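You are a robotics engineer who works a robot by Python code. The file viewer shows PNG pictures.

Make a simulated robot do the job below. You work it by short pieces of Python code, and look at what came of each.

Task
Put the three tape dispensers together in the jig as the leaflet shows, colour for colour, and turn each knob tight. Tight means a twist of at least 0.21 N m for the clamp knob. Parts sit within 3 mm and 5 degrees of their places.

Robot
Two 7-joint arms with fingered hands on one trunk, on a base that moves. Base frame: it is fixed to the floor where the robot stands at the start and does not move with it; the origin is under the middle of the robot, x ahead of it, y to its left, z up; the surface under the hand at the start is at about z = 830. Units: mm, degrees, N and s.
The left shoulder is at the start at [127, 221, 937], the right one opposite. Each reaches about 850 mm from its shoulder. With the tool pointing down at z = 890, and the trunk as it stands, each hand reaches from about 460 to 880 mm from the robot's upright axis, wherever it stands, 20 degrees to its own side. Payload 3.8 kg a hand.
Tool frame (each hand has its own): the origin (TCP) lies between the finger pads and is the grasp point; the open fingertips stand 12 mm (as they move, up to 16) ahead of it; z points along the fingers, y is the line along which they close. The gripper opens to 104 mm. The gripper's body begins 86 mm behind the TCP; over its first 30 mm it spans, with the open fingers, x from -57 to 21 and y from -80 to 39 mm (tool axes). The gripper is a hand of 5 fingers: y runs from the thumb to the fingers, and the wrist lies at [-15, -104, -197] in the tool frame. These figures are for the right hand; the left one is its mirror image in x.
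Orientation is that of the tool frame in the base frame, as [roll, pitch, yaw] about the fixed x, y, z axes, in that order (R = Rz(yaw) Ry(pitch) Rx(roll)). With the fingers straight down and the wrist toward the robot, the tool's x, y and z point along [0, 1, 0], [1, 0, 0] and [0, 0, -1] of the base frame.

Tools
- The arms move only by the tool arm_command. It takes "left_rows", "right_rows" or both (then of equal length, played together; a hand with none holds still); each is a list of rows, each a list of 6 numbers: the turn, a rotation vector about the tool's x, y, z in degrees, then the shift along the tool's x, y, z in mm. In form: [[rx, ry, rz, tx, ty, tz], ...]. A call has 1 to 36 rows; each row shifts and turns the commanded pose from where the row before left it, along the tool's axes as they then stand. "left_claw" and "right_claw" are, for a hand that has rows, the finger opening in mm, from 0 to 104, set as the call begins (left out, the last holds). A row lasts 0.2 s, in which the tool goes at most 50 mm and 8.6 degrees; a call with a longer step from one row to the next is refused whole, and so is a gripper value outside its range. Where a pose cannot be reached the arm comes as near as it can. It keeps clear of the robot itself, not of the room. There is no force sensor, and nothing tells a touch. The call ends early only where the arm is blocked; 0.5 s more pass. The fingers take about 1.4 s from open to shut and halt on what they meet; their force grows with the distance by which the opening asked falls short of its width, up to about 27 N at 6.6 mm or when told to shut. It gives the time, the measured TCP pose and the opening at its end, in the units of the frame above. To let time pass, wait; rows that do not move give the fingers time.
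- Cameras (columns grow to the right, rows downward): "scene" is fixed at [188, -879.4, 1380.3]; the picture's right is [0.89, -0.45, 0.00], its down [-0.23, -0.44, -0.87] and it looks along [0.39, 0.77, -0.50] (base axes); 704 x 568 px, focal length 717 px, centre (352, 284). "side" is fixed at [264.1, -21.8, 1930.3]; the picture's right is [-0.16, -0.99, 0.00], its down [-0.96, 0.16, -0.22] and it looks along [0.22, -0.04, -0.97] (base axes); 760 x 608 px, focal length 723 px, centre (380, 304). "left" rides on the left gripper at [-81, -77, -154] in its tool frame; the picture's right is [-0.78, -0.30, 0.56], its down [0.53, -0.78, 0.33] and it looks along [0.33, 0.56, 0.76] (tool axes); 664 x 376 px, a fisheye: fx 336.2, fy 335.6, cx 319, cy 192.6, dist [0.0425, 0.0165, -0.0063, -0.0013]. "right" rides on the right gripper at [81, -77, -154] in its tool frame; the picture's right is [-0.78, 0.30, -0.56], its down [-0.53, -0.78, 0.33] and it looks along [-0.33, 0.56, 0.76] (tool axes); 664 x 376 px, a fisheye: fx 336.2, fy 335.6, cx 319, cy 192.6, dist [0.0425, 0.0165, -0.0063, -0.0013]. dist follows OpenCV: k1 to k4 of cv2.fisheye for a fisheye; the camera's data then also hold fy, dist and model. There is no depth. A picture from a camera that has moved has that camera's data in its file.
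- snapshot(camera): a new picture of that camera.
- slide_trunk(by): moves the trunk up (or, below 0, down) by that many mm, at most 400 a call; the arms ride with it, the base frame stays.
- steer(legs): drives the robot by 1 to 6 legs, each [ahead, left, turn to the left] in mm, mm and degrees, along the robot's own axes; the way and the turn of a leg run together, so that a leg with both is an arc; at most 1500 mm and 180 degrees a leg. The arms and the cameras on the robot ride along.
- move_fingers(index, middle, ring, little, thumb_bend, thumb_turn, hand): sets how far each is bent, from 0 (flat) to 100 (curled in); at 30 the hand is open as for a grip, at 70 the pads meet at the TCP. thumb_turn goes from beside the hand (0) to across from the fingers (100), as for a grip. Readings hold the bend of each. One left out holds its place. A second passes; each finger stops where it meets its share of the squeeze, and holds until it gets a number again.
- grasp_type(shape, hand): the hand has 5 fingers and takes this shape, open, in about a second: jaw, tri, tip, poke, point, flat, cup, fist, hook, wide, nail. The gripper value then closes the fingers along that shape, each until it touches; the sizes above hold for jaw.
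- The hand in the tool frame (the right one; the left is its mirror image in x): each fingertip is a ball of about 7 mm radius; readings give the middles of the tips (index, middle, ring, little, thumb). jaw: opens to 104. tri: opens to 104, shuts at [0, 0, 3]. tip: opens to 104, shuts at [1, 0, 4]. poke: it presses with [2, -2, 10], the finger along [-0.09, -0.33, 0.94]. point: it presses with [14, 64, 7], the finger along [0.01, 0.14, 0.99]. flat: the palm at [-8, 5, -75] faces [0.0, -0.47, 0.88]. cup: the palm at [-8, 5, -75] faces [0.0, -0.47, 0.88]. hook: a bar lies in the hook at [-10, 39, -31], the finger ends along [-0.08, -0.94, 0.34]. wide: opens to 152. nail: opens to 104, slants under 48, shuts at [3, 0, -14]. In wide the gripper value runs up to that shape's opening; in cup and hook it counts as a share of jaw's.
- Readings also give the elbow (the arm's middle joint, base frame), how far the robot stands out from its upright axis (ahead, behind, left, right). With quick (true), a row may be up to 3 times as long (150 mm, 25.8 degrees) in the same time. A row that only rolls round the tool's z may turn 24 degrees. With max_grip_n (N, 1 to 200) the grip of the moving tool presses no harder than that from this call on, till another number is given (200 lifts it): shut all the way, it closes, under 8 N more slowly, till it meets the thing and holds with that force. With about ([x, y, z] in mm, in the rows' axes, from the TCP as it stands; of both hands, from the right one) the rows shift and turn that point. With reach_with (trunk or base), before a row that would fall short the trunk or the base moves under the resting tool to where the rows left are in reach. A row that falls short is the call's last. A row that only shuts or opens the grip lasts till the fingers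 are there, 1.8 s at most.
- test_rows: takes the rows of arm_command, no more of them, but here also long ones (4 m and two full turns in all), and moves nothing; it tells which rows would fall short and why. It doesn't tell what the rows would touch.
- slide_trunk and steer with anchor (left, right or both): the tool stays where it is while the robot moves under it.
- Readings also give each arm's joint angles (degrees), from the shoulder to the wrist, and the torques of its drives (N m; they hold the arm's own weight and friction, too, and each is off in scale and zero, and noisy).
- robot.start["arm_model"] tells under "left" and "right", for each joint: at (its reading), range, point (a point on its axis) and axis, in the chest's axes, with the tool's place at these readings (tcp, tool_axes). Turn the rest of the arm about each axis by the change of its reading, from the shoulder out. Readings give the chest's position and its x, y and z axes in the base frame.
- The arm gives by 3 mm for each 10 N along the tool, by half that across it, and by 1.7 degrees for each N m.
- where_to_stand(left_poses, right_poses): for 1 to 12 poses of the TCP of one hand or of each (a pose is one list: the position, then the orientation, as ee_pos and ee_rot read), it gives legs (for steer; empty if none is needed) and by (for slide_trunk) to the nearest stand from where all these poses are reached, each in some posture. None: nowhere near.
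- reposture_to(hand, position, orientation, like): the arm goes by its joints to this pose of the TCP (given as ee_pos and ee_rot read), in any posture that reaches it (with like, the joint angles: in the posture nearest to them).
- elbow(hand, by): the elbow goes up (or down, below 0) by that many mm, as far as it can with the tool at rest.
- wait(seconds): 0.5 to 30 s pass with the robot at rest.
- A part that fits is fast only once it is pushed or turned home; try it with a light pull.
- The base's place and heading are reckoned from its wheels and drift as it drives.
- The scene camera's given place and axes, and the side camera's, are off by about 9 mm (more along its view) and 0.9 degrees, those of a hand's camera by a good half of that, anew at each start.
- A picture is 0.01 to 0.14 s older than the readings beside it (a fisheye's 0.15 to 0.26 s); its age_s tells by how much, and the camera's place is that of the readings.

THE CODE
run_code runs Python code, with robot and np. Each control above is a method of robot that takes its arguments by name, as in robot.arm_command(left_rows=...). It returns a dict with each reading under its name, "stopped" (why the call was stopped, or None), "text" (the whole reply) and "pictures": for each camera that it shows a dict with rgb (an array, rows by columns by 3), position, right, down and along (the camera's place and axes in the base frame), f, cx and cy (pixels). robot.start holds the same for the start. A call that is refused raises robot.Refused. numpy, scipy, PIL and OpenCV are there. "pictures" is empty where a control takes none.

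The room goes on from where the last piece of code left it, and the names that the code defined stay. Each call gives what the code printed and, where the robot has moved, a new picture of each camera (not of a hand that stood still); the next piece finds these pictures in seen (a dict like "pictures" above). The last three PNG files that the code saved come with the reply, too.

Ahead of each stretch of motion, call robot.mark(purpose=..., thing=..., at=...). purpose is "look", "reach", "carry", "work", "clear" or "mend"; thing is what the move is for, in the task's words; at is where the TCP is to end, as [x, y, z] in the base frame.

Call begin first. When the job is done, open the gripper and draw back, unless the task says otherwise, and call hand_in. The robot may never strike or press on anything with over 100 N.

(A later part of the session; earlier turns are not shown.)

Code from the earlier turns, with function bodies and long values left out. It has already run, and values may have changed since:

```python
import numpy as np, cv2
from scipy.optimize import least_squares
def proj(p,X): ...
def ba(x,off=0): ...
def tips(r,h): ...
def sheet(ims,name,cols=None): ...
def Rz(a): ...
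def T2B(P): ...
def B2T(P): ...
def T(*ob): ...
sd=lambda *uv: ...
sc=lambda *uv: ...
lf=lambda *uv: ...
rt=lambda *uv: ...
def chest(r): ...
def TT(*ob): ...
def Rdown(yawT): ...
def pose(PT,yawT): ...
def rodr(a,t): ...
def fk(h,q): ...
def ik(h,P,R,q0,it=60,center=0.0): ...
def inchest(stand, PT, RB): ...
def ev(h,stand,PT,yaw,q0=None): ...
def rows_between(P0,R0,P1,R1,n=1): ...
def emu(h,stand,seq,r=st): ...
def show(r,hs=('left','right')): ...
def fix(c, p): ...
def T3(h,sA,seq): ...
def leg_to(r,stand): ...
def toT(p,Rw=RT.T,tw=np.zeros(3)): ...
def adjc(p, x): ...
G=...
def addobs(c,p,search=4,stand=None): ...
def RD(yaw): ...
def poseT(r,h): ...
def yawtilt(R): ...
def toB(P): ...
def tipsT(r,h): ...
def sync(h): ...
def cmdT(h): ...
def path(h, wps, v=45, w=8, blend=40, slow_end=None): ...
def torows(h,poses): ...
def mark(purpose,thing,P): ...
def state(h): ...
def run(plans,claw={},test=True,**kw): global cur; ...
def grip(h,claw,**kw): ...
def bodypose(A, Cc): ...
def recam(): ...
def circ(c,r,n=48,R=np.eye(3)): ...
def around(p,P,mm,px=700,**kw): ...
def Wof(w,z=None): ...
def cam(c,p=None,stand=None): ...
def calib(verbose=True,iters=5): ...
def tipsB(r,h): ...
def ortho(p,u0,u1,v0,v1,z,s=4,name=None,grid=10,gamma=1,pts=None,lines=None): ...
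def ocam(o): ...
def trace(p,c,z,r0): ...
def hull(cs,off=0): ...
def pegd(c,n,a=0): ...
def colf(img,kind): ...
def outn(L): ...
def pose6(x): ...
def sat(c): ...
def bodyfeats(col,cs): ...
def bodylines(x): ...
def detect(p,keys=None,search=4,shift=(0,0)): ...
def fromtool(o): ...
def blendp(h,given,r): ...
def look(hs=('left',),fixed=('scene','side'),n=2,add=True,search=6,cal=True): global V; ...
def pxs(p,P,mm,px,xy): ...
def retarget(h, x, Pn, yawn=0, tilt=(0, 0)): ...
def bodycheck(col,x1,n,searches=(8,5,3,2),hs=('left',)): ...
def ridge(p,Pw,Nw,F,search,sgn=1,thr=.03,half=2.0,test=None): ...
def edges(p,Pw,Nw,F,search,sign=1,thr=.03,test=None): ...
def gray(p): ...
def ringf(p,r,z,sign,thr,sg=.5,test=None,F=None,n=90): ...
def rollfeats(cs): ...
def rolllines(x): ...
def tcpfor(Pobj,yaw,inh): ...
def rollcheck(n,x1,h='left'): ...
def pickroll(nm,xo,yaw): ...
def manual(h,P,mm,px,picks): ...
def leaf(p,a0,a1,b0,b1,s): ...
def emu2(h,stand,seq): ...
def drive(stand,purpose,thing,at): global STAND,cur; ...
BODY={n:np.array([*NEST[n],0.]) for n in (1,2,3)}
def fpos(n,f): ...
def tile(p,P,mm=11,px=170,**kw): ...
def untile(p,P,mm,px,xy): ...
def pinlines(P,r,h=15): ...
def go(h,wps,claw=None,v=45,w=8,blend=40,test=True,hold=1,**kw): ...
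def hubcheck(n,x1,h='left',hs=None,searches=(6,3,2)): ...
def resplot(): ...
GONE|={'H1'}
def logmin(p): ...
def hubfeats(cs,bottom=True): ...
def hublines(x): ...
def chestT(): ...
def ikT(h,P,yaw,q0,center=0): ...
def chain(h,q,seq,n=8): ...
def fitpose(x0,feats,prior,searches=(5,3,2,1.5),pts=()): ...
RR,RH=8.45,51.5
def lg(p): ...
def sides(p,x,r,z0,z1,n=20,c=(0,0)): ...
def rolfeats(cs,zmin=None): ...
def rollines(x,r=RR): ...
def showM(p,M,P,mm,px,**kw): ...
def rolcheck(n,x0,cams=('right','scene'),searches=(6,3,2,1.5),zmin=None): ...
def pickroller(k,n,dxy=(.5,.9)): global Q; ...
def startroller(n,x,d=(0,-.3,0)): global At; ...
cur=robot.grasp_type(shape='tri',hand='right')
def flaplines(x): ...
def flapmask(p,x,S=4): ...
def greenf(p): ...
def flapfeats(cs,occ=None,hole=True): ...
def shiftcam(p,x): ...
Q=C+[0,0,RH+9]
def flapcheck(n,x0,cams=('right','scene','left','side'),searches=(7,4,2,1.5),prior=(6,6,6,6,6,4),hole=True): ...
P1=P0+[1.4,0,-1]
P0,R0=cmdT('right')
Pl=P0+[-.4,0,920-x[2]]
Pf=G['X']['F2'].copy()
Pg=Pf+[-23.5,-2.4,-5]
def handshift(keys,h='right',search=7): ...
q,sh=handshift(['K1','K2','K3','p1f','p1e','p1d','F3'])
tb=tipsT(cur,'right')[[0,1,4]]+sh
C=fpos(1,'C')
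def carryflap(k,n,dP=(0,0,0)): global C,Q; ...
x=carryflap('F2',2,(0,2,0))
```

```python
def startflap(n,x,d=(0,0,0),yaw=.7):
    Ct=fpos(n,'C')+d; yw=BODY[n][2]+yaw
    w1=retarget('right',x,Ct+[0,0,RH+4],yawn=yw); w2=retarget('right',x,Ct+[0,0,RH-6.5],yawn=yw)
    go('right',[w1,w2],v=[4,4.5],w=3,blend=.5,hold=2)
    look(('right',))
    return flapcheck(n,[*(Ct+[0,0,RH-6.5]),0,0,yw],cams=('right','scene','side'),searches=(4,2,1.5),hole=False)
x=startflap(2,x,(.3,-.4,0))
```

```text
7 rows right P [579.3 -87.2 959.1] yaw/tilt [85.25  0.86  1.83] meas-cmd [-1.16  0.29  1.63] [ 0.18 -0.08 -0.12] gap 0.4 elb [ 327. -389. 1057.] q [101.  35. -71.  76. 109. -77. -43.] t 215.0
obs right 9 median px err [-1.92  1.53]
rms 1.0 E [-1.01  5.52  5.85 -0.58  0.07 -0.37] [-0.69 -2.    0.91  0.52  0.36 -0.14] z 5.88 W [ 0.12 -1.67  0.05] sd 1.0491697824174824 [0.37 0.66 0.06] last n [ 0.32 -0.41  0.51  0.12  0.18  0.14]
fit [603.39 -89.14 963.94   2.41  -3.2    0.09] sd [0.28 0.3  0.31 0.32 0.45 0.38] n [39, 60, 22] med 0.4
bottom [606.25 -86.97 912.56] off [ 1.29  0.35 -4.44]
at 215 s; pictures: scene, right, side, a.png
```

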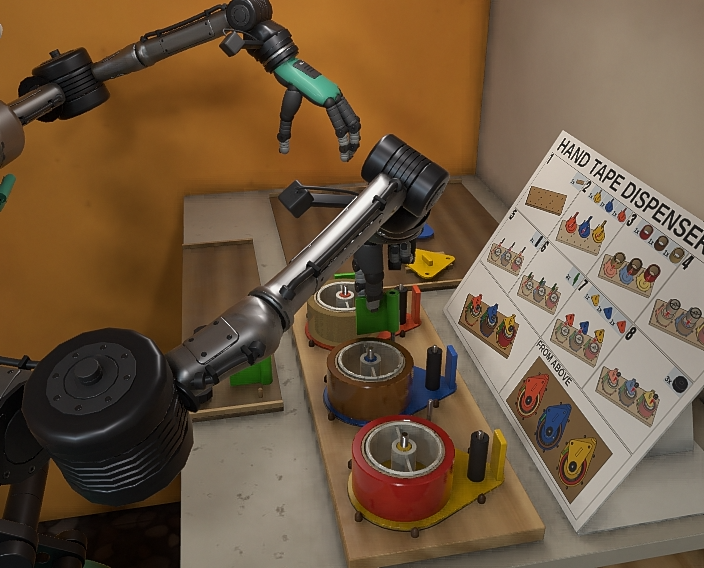

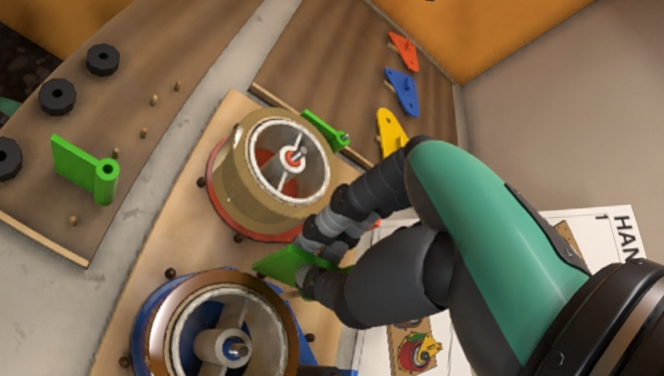

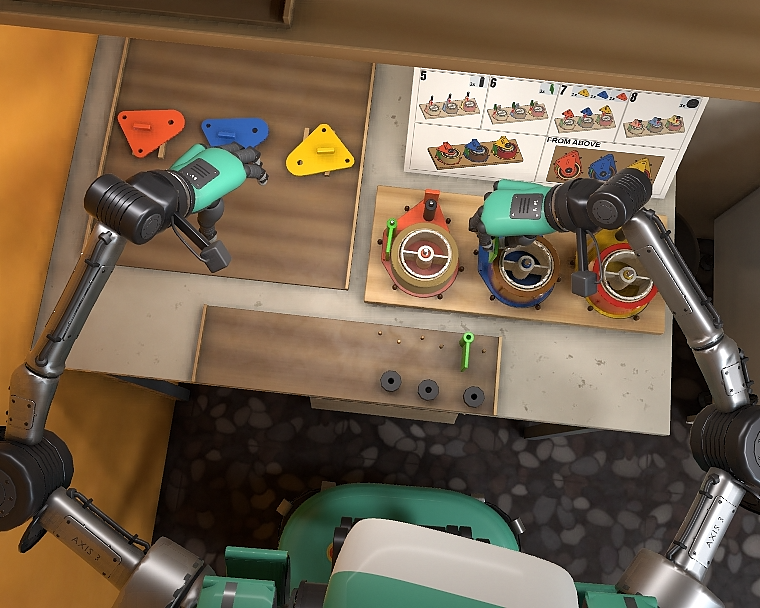

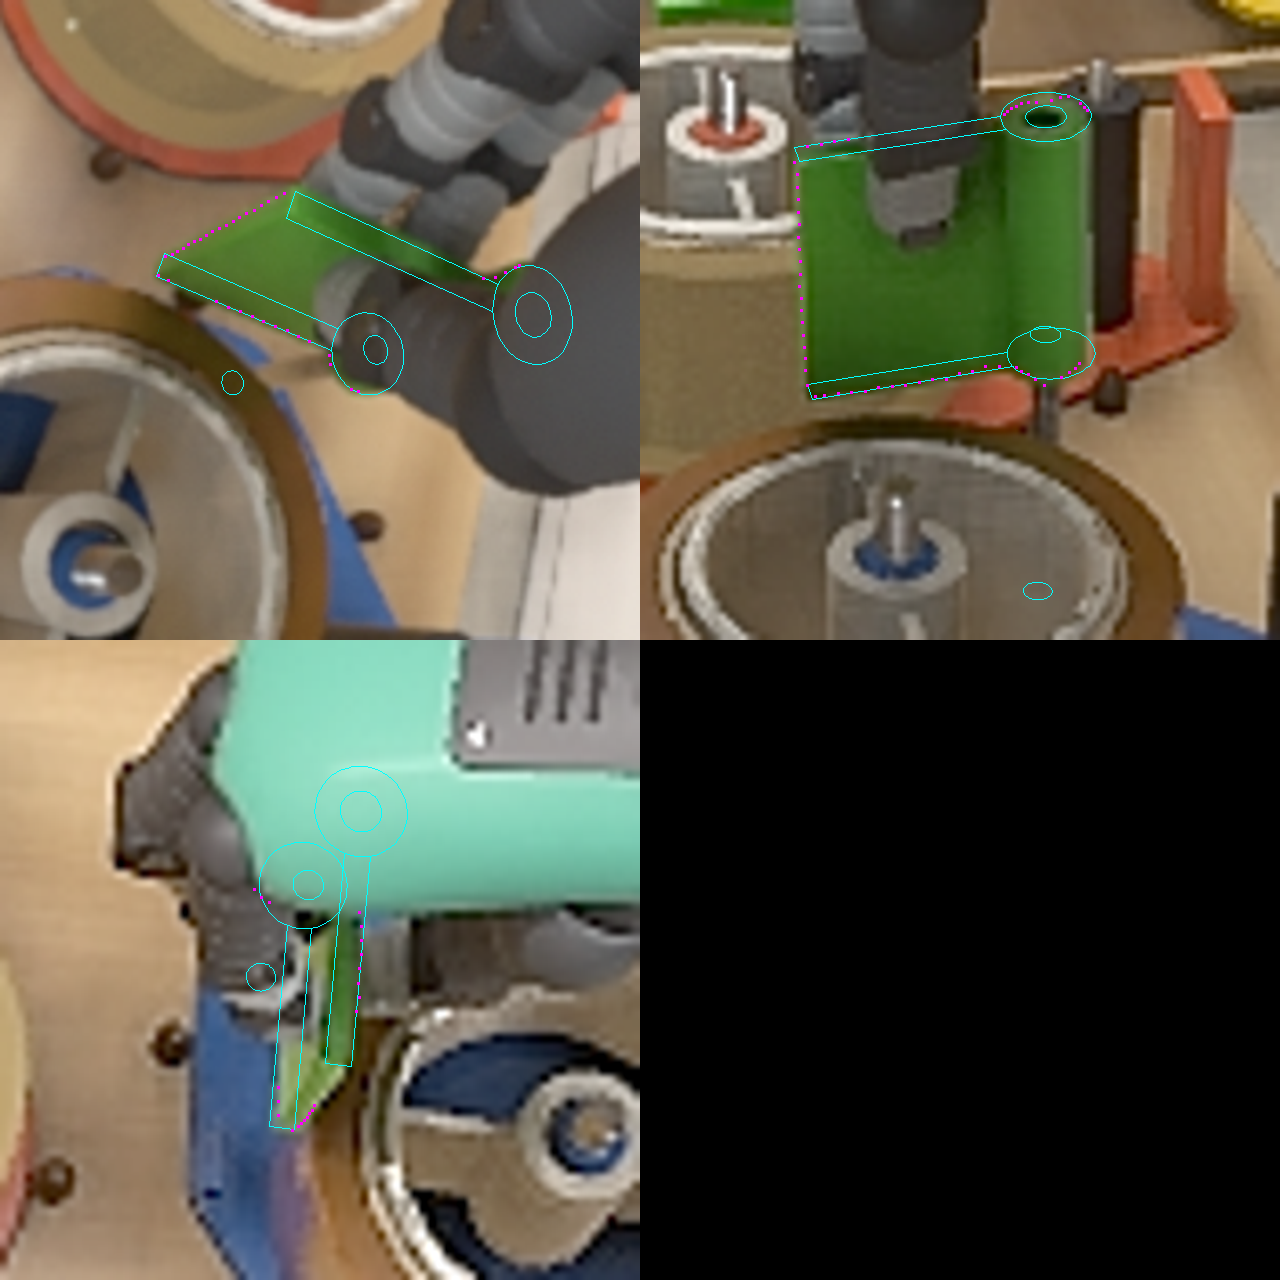

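```python
P0,R0=cmdT('right'); P1=P0+[1.8,1.6,-1]
go('right',[(P1,R0),(P1+[0,0,-11],R0)],v=[2.5,5],blend=.5,hold=2)
look(('right',))
x=flapcheck(2,[x[0]+2,x[1]+1.6,x[2]-12,0,0,0],cams=('right','scene','side'),searches=(4,2,1.5),hole=False)
```

```text
7 rows right P [581.5 -85.7 946.6] yaw/tilt [85.14  0.85  1.73] meas-cmd [-0.68  0.17  1.03] [ 0.08 -0.07 -0.22] gap 0.3 elb [ 327. -386. 1051.] q [100.  35. -71.  76. 109. -76. -44.] t 216.5
obs right 7 median px err [-0.28  1.76]
rms 1.0 E [-0.99  5.53  5.91 -0.58  0.06 -0.38] [-0.74 -2.05  0.93  0.53  0.37 -0.15] z 5.91 W [ 0.05 -1.6   0.05] sd 1.046708339977647 [0.36 0.66 0.06] last n [-0.34 -0.47 -0.11  0.18  0.13  0.02]
fit [605.66 -86.76 950.54   0.84  -0.83   0.61] sd [0.29 0.33 0.32 0.37 0.47 0.4 ] n [37, 35, 27] med 0.42
bottom [606.4  -86.   899.05] off [  1.44   1.32 -17.95]
at 217 s; pictures: scene, right, side, a.png
```

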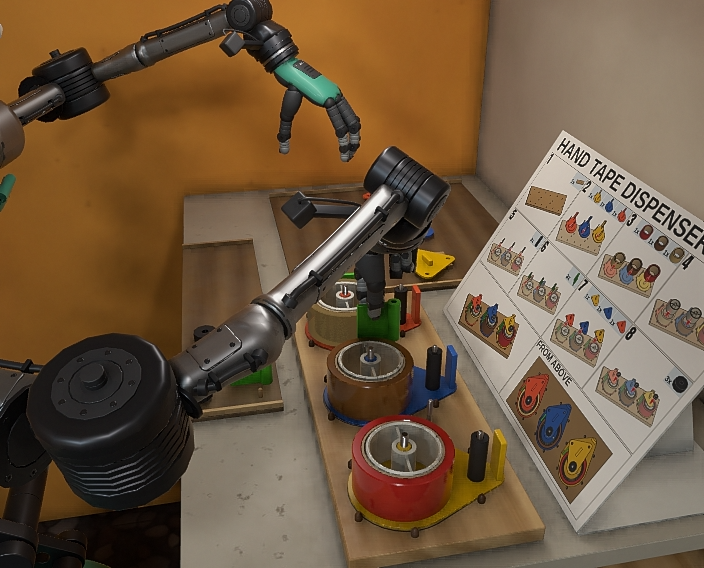

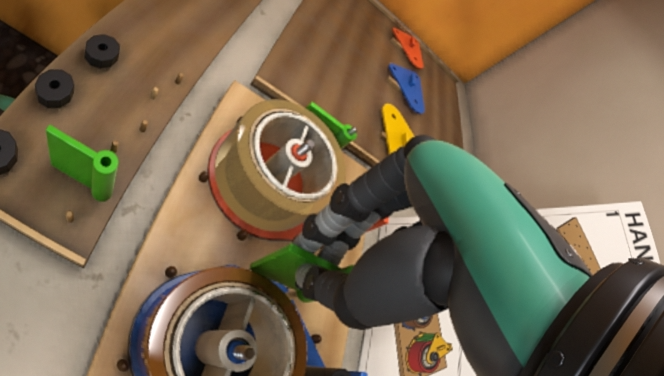

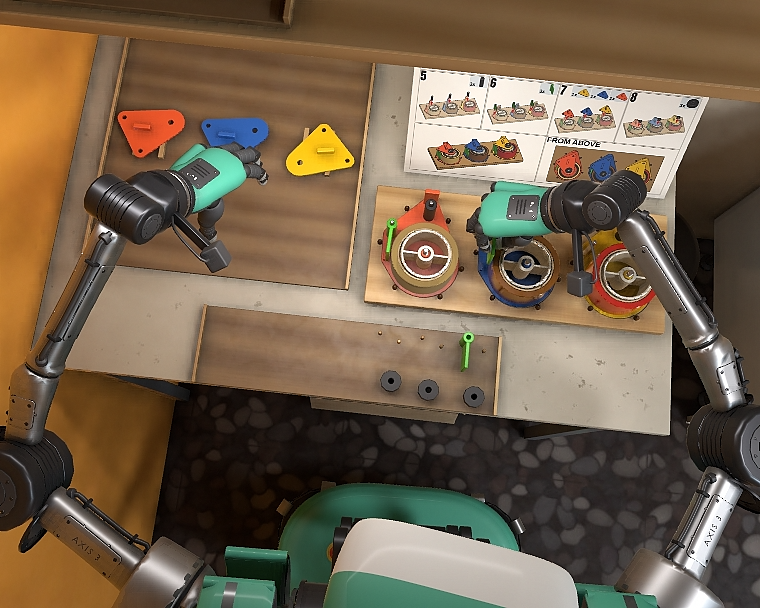

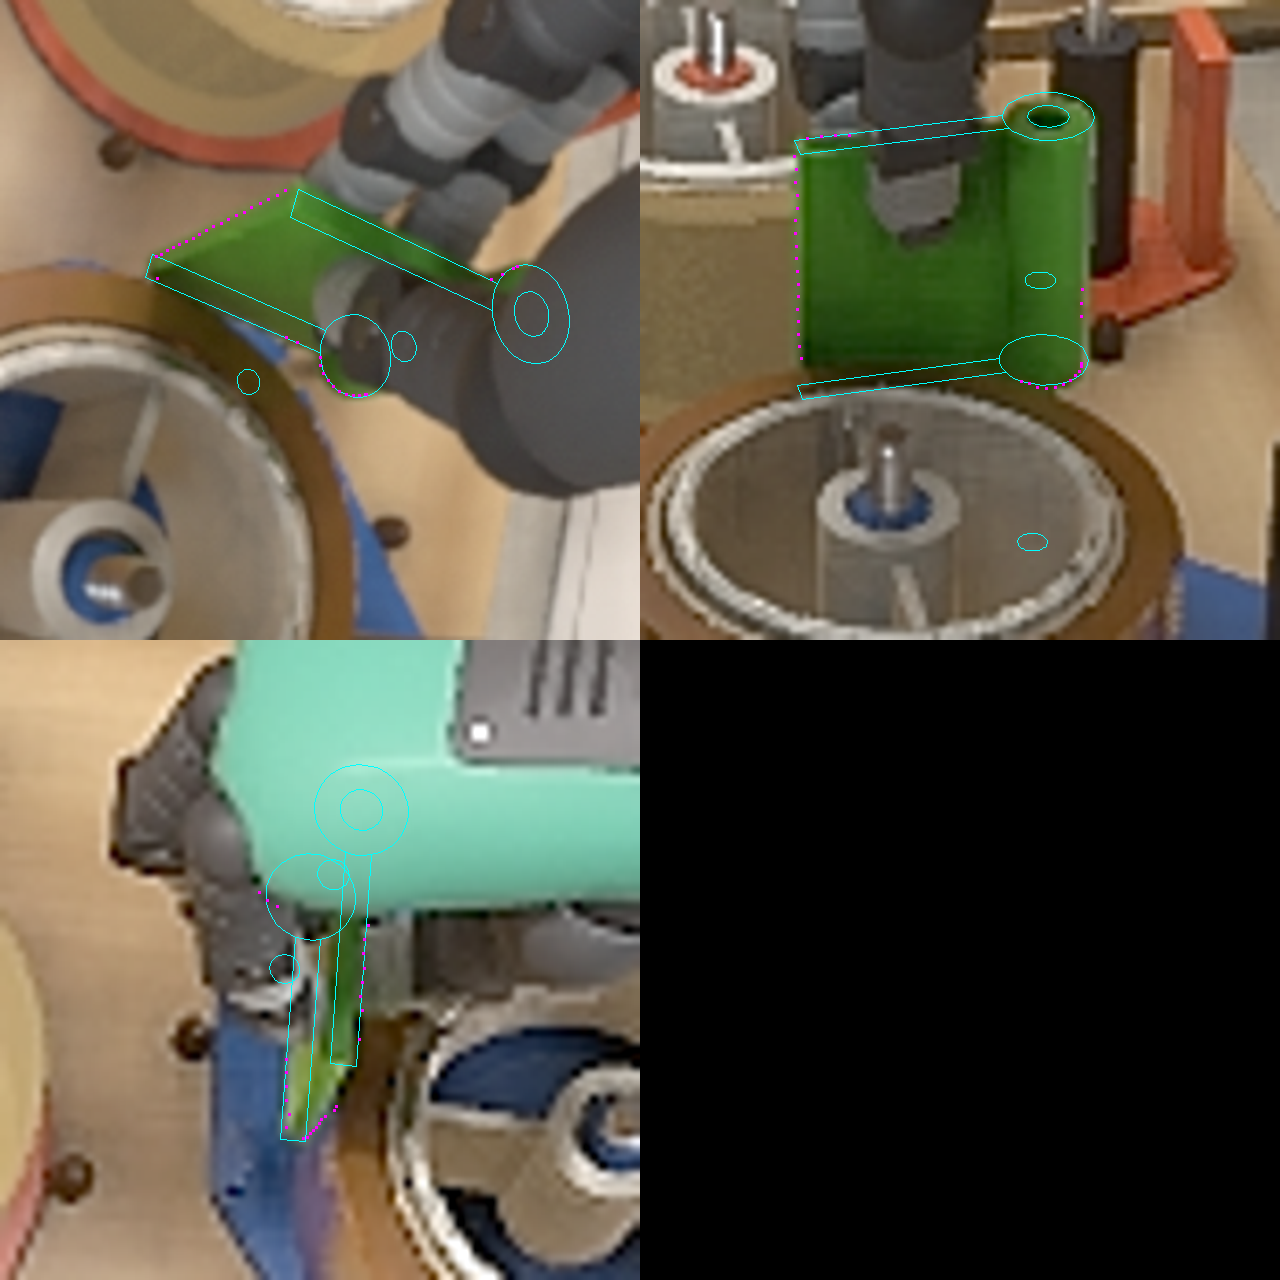

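```python
P0,R0=cmdT('right'); Pl=P0+[0,-.2,925.5-x[2]]
go('right',[(Pl,R0)],v=12,hold=0)
mark('clear','flap',Pl+[0,0,45])
run({'right':[cmdT('right')]},{'right':15},False)
Pf=G['X']['F3'].copy(); print(Pf); Pg=Pf+[-23.5,-2.2,-4]
mark('reach','flap',Pg)
go('right',[(Pl+[0,0,40],R0),([Pg[0],Pg[1],958],90),(Pg+[0,0,22],90),(Pg,90)],claw=22,v=[28,45,25,12],blend=[18,25,5],hold=2)
look(('right',))
q,sh=handshift(['K1','K2','K3','p2f','p2e','p2d','p1d','p1c']); tb=tipsT(cur,'right')[[0,1,4]]+sh; print(tb.round(1))
ims=[around(c_,tb.mean(0),45,600,lines=flaplines([*Pf,0,0,0]),balls=tb,gamma=.7) for c_ in (q,V['scene'],V['side'])]
C=fpos(2,'C'); ims+=[around(V[c_],C-[20,0,15],50,600,lines=flaplines([C[0],C[1],860+RH,0,0,0])) for c_ in ('scene','side')]
sheet(ims,'a.png',3)
```

```text
4 rows right P [582.1 -85.2 920.6] yaw/tilt [85.13  0.75  1.74] meas-cmd [0.01 0.87 0.07] [ 0.09  0.03 -0.22] gap 0.3 elb [ 324. -386. 1042.] q [ 97.  35. -72.  77. 108. -74. -45.] t 217.6
1 rows right P [582.2 -85.  920.9] yaw/tilt [85.24  0.87  2.03] meas-cmd [0.08 1.   0.37] [ 0.38 -0.09 -0.12] gap 14.8 elb [ 324. -386. 1042.] q [ 97.  35. -72.  77. 107. -74. -45.] t 219.1
[449.44 -68.   893.62]
12 rows right P [425.8 -68.2 890.4] yaw/tilt [89.81 -0.1  -0.1 ] meas-cmd [-0.13  1.99  0.79] [-0.1   0.1  -0.19] gap 21.1 elb [ 278. -450. 1030.] q [ 93.  51. -74. 116. 103. -66. -27.] t 221.7
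obs right 3 median px err [-1.05  0.98]
rms 1.0 E [-0.98  5.51  5.91 -0.58  0.06 -0.38] [-0.7  -2.07  0.95  0.54  0.38 -0.15] z 5.9 W [ 0.01 -1.49  0.04] sd 1.046010345174542 [0.35 0.65 0.06] last n [ 0.17 -0.41  0.42  0.05  0.09  0.08]
{'K1': array([-0.8,  0.7]), 'K2': array([-1. ,  0.9]), 'K3': array([-1. ,  1.4])}
shift [ 0.16  0.85  0.16  0.02  0.   -0.06] [ 0.  -0.1  0.1  0.2 -0.1 -0.1  0.1  0.3  0.1  0.1  0.  -0.2]
[[416.1 -49.  887.2]
 [435.1 -48.7 887.3]
 [426.4 -86.6 887.9]]
at 222 s; pictures: scene, right, side, a.png
```

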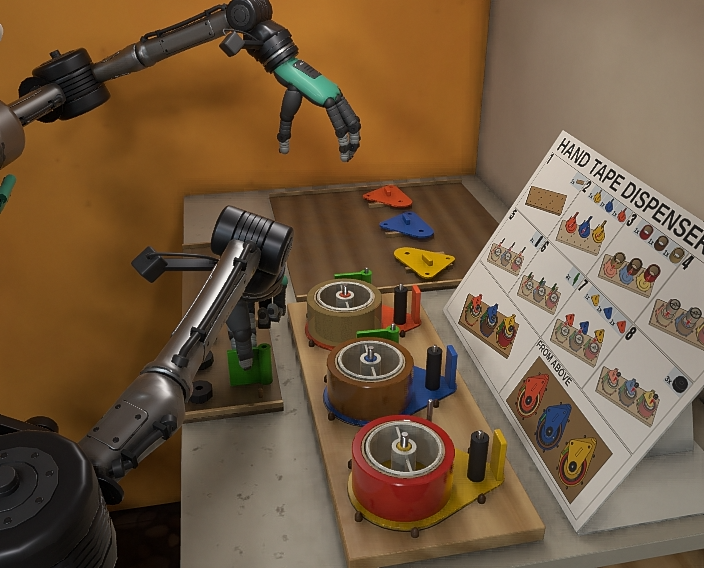

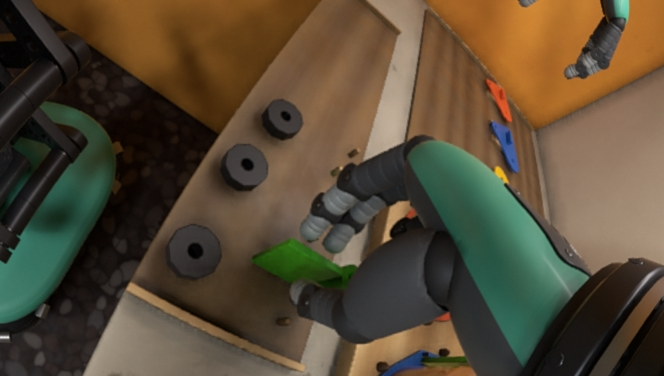

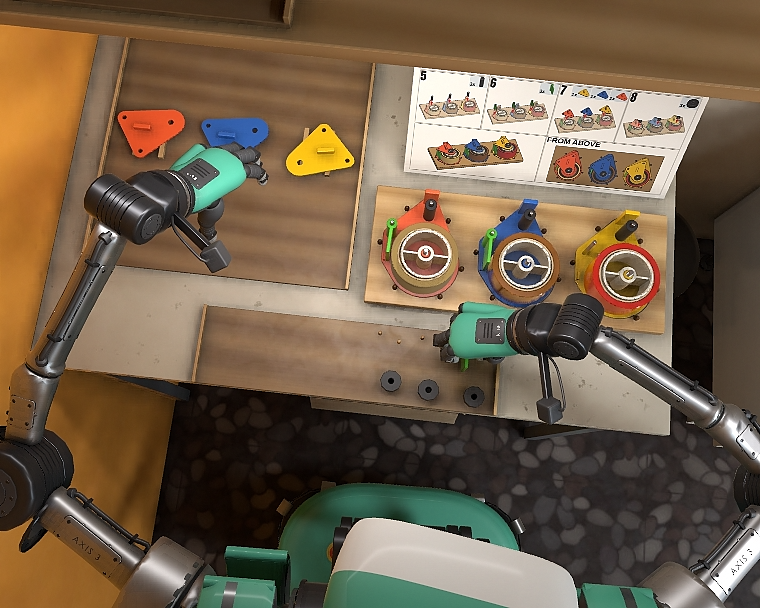

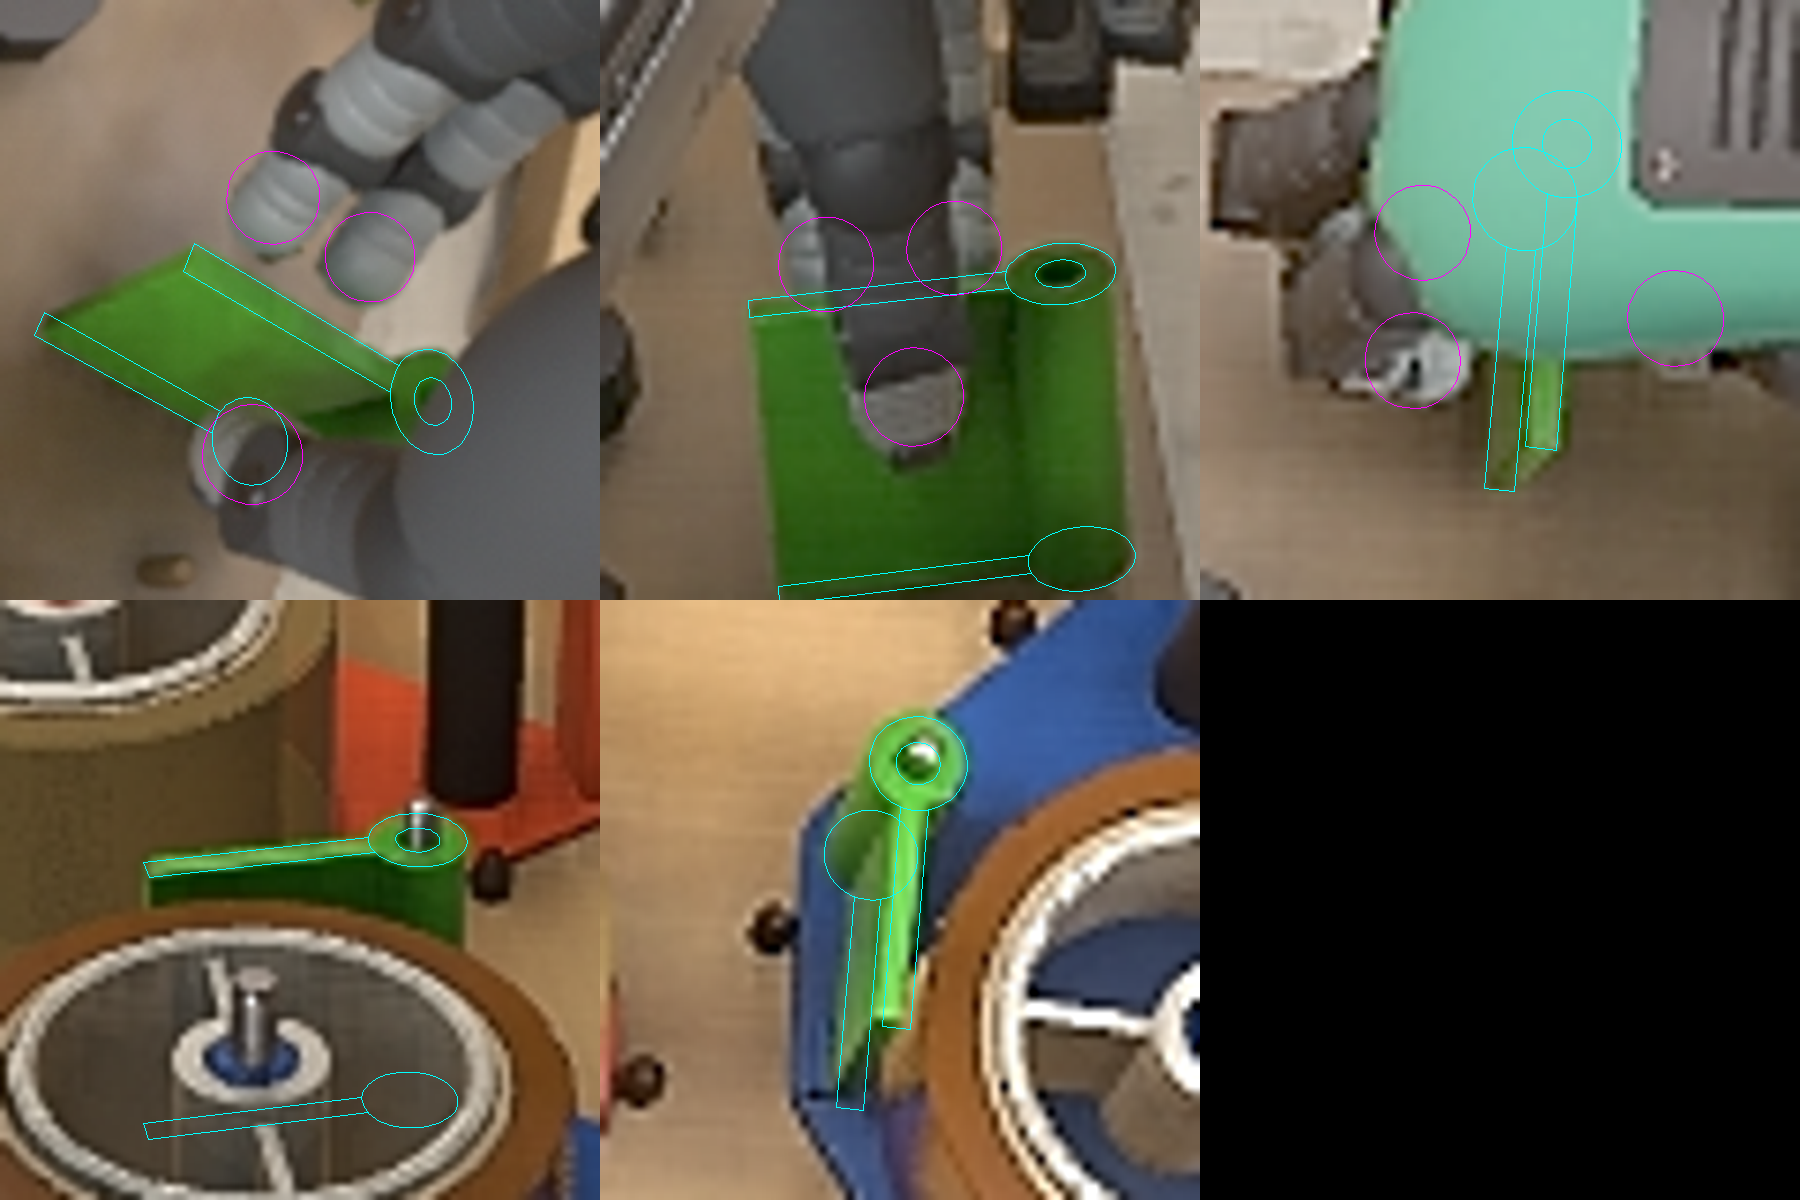

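```python
FL=44
def flaplines(x):
    P,R=pose6(np.array(x,float)); pl=np.array([[-7.7,2.25,0],[-FL,2.25,0],[-FL,-2.25,0],[-7.7,-2.25,0]])
    return [L@R.T+P for L in (circ([0,0,0],8),circ([0,0,0],3.6),circ([0,0,-RH],8),pl,pl-[0,0,RH])]
x=carryflap('F3',3,(0,1.5,-2))
```

```text
1 rows right P [425.9 -68.2 890.6] yaw/tilt [89.8 -0.1 -0.1] meas-cmd [-0.01  1.92  0.99] [-0.1   0.1  -0.19] gap 0.1 elb [ 278. -450. 1030.] q [ 93.  51. -74. 116. 103. -66. -27.] t 223.0
tips [[9.2, 5.1, 4.7], [-8.8, 6.8, 3.8], [-25.5, -7.0, -57.2], [-36.0, -8.3, -63.6], [-0.3, -9.4, 3.8]] bend [68.0, 70.0, 96.0, 98.0, 69.0, 100.0]
13 rows right P [ 581.5 -239.2  973.8] yaw/tilt [89.81 -0.2  -0.1 ] meas-cmd [-0.31 -0.95  0.31] [-0.1  0.2 -0.2] gap 0.1 elb [ 299. -432. 1066.] q [102.  46. -68.  68. 114. -92. -61.] t 225.8
obs right 7 median px err [-0.  1.]
obs left 9 median px err [ 0.28 -0.4 ]
rms 1.01 E [-0.94  5.54  5.93 -0.58  0.05 -0.39] [-0.79 -1.99  0.97  0.56  0.38 -0.15] z 5.93 W [-0.02 -1.38  0.03] sd 1.0440887841591378 [0.34 0.64 0.06] last n [ 0.15  0.02  0.23 -0.05 -0.06  0.01]
fit [ 604.23 -237.77  976.48   -2.36   -0.05    7.5 ] sd [0.26 0.33 0.28 0.36 0.43 0.31] n [53, 66, 23] med 0.55
bottom [ 604.56 -239.87  925.03] off [-0.83 -2.27  8.03]
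tips in flap frame [[-33.1   6.4  -6.9]
 [-13.2   7.4  -6.2]
 [-23.7  -7.5  -6.7]]
at 226 s; pictures: scene, right, side, a.png
```

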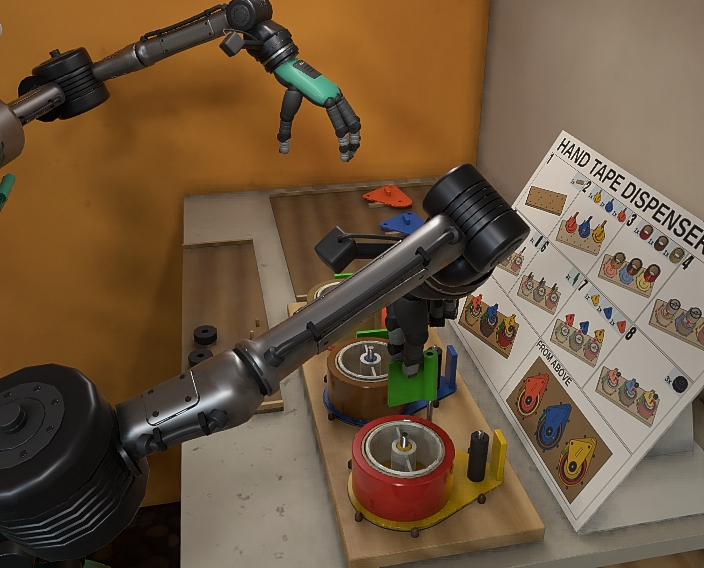

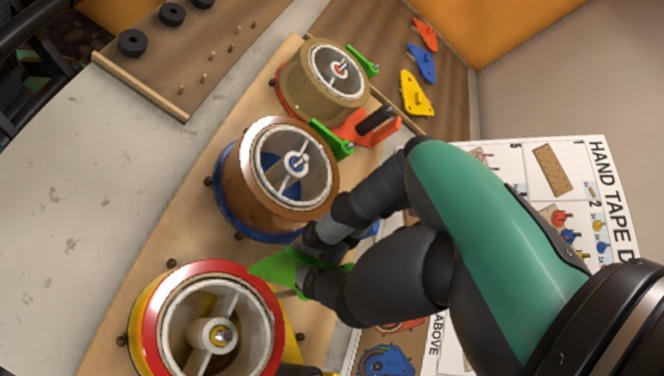

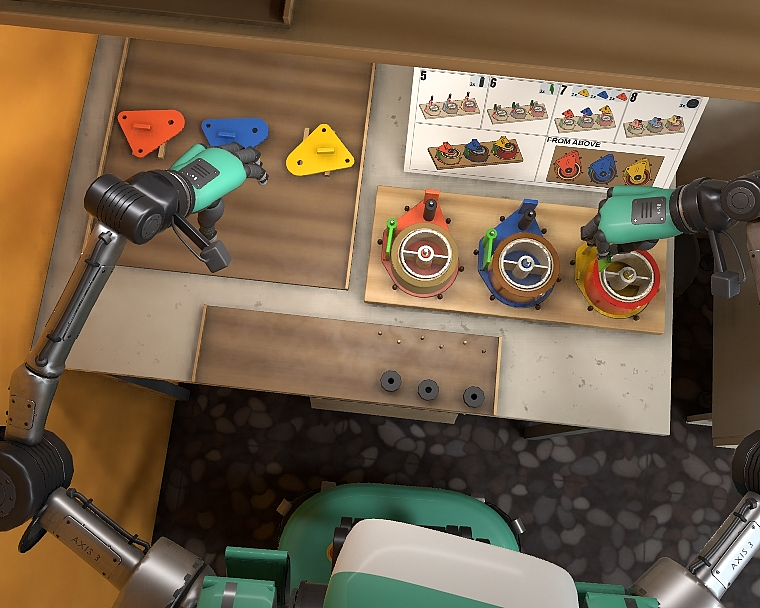

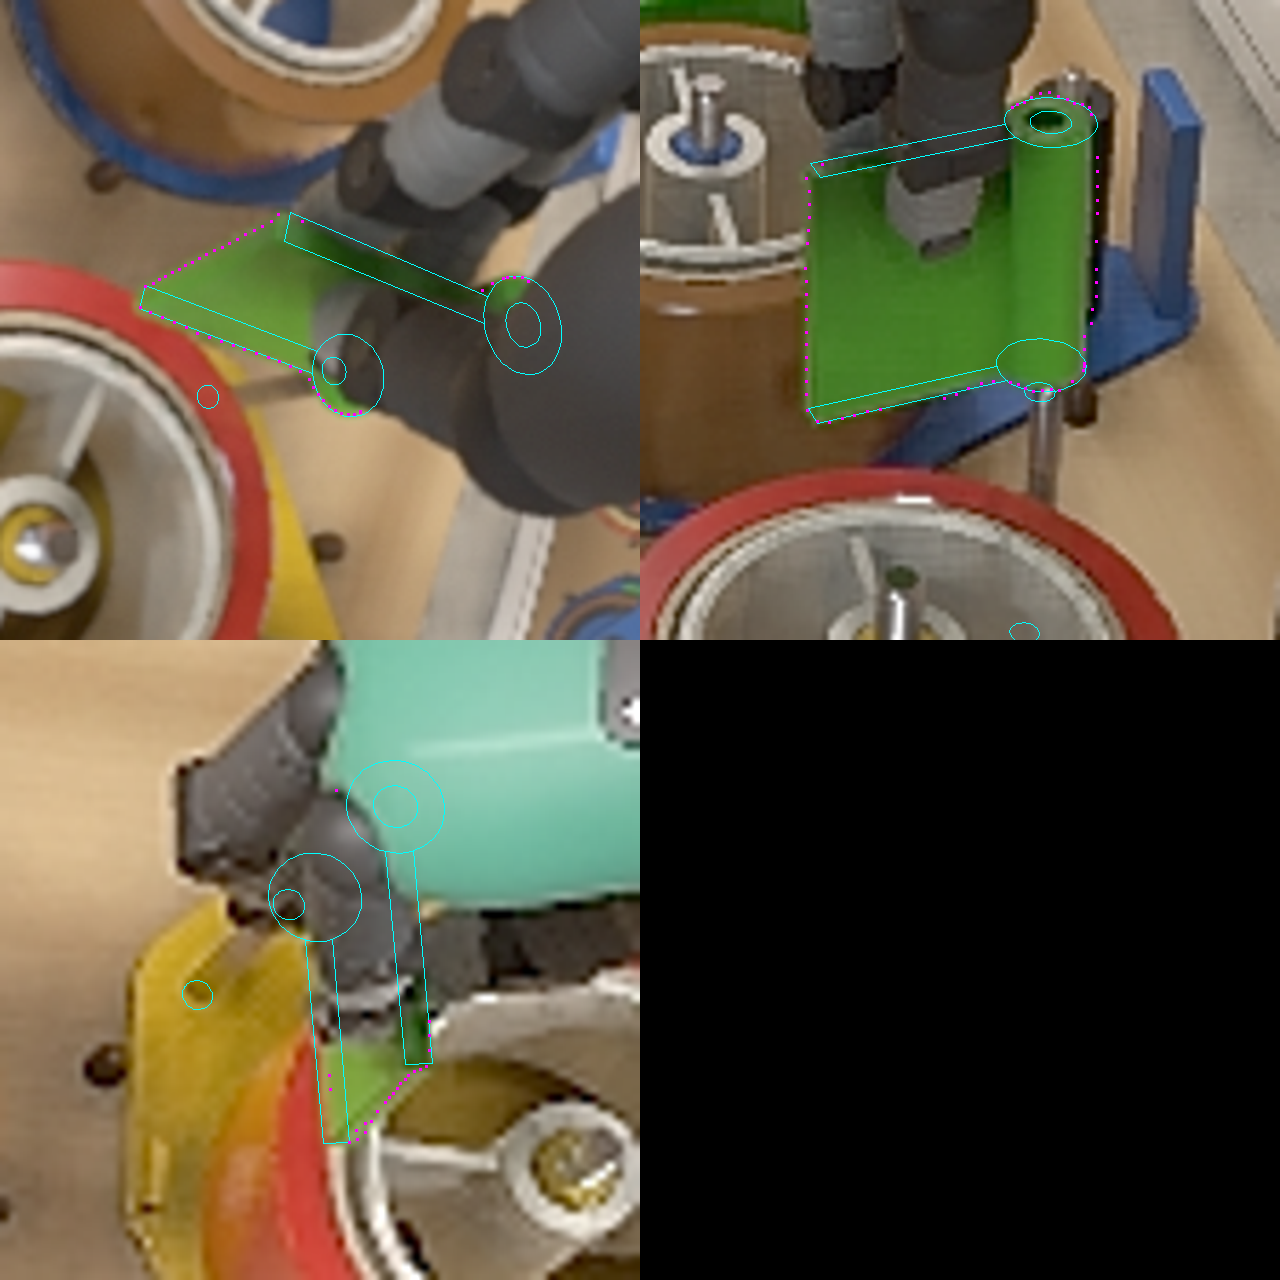

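```python
x=startflap(3,x,(1.2,.4,0),yaw=1.2)
```

```text
8 rows right P [ 582.2 -233.1  964.5] yaw/tilt [82.58  0.08  2.91] meas-cmd [-2.03  1.6   5.37] [ 0.55 -0.13 -0.  ] gap 0.1 elb [ 284. -444. 1055.] q [ 99.  50. -67.  73. 114. -85. -55.] t 227.5
obs right 6 median px err [-0.17  0.38]
rms 1.0 E [-0.93  5.52  5.93 -0.58  0.05 -0.39] [-0.77 -1.93  0.98  0.56  0.38 -0.14] z 5.93 W [-0.03 -1.36  0.03] sd 1.0408501401007033 [0.34 0.64 0.06] last n [ 0.06  0.23  0.71  0.09 -0.07  0.06]
fit [ 604.19 -235.16  970.51   -1.27   -4.46   -1.42] sd [0.46 0.43 0.43 0.46 0.62 0.58] n [37, 39, 25] med 0.74
bottom [ 608.16 -236.39  919.18] off [2.78 1.2  2.18]
at 228 s; pictures: scene, right, side, a.png
```

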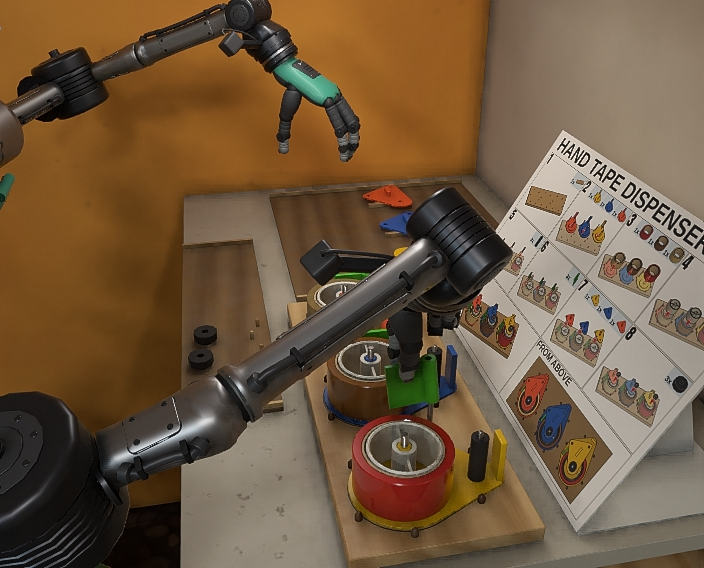

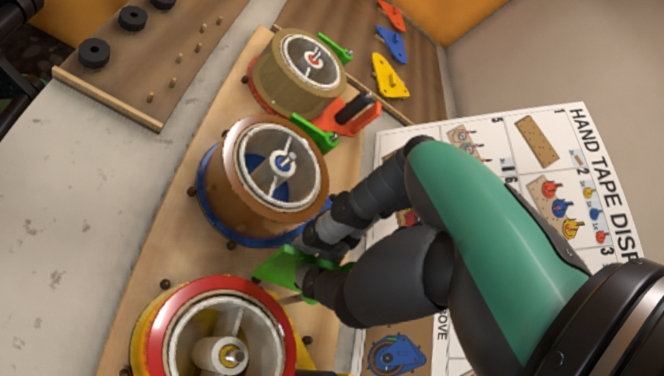

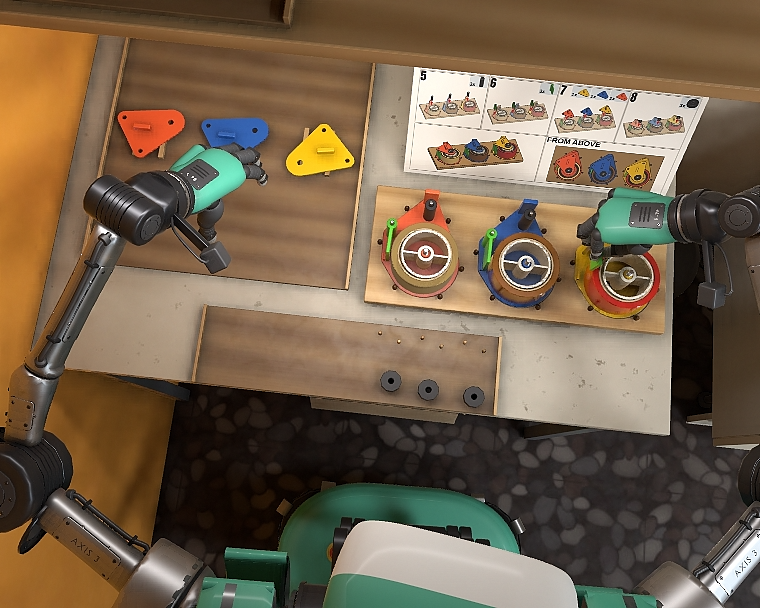

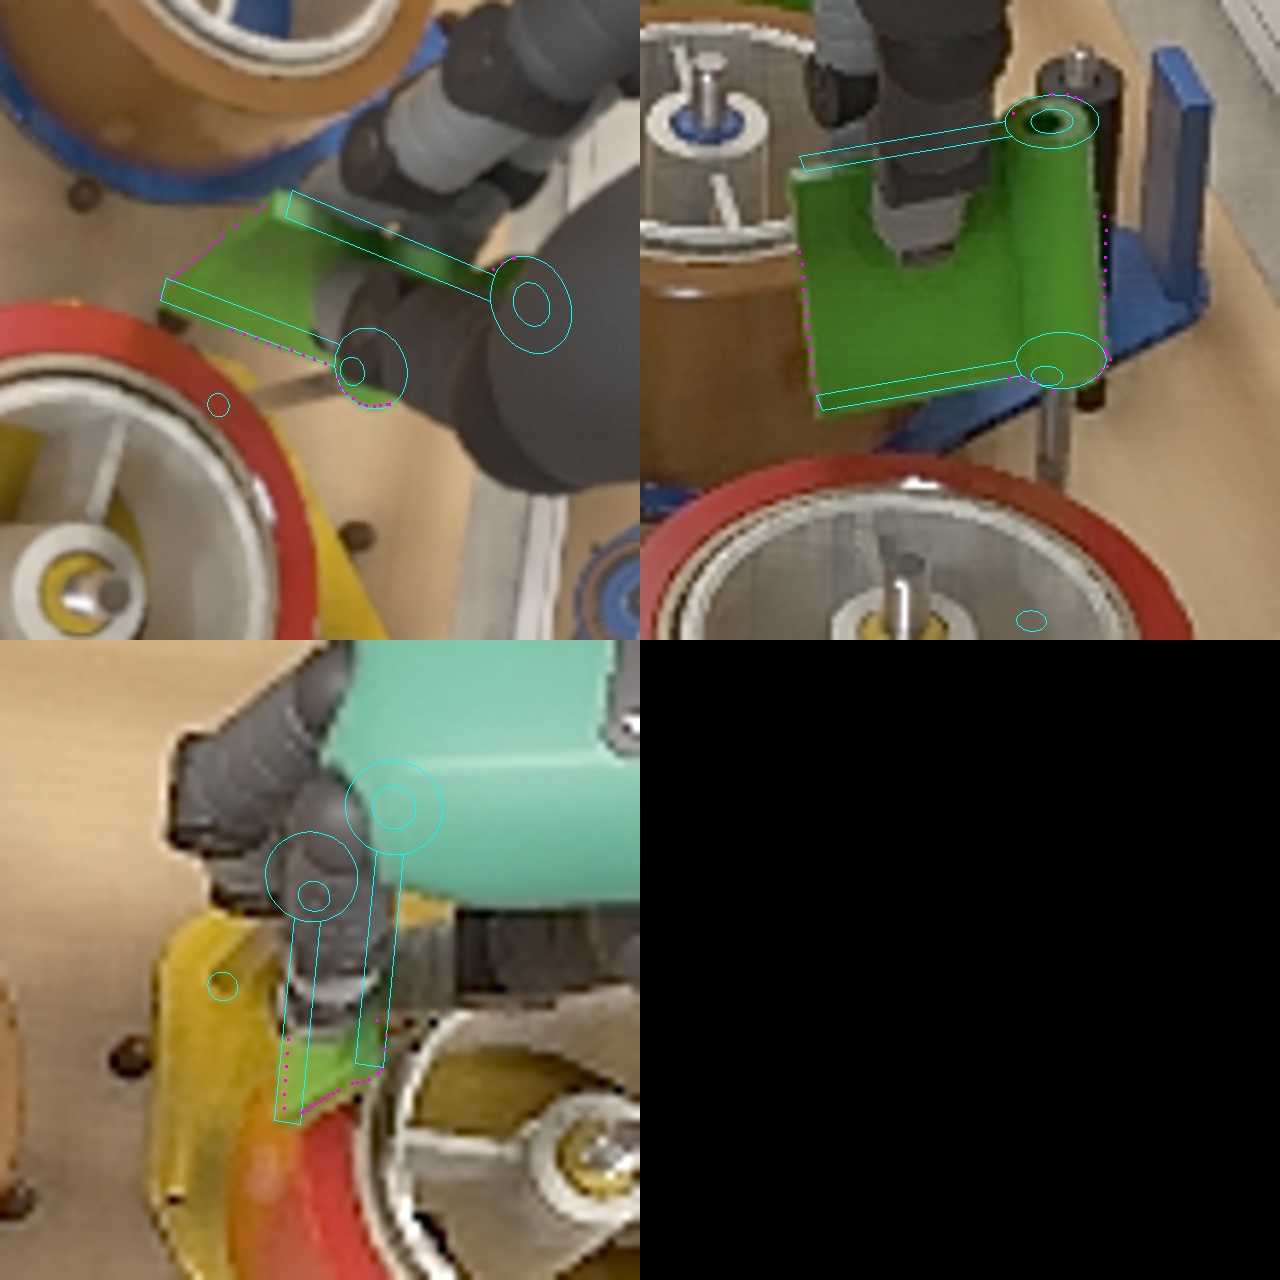

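```python
P0,R0=cmdT('right')
mark('mend','flap',P0+[0,0,12])
go('right',[(P0+[0,0,12],R0)],v=6,hold=2)
look(('right',),n=4)
x=flapcheck(3,[x[0]+1,x[1]-1,x[2]+5,0,-6,0],cams=('right','scene','side'),searches=(5,3,2,1.5),hole=False)
C=fpos(3,'C')
sheet([tile(V[c_],C+[0,0,5],22,640,gamma=.8,lines=[circ(C,.2,6)]) for c_ in ('right','scene','side')],'b.png')
```

```text
6 rows right P [ 584.  -234.9  971.3] yaw/tilt [82.47 -0.16  2.64] meas-cmd [-0.25 -0.29  0.17] [ 0.28  0.1  -0.1 ] gap 0.1 elb [ 285. -443. 1058.] q [100.  49. -66.  72. 114. -87. -55.] t 228.8
obs right 6 median px err [-0.35  1.27]
rms 1.0 E [-0.92  5.49  5.93 -0.58  0.05 -0.38] [-0.76 -1.85  1.02  0.58  0.39 -0.13] z 5.95 W [-0.06 -1.32  0.03] sd 1.0384125048763095 [0.33 0.63 0.06] last n [-0.28  0.27  1.5   0.19 -0.05  0.07]
fit [ 606.03 -236.67  974.53   -0.56   -1.83   -0.81] sd [0.23 0.34 0.28 0.34 0.35 0.41] n [49, 75, 21] med 0.54
bottom [ 607.67 -237.2   923.06] off [2.28 0.4  6.06]
at 229 s; pictures: scene, right, side, a.png, b.png
```

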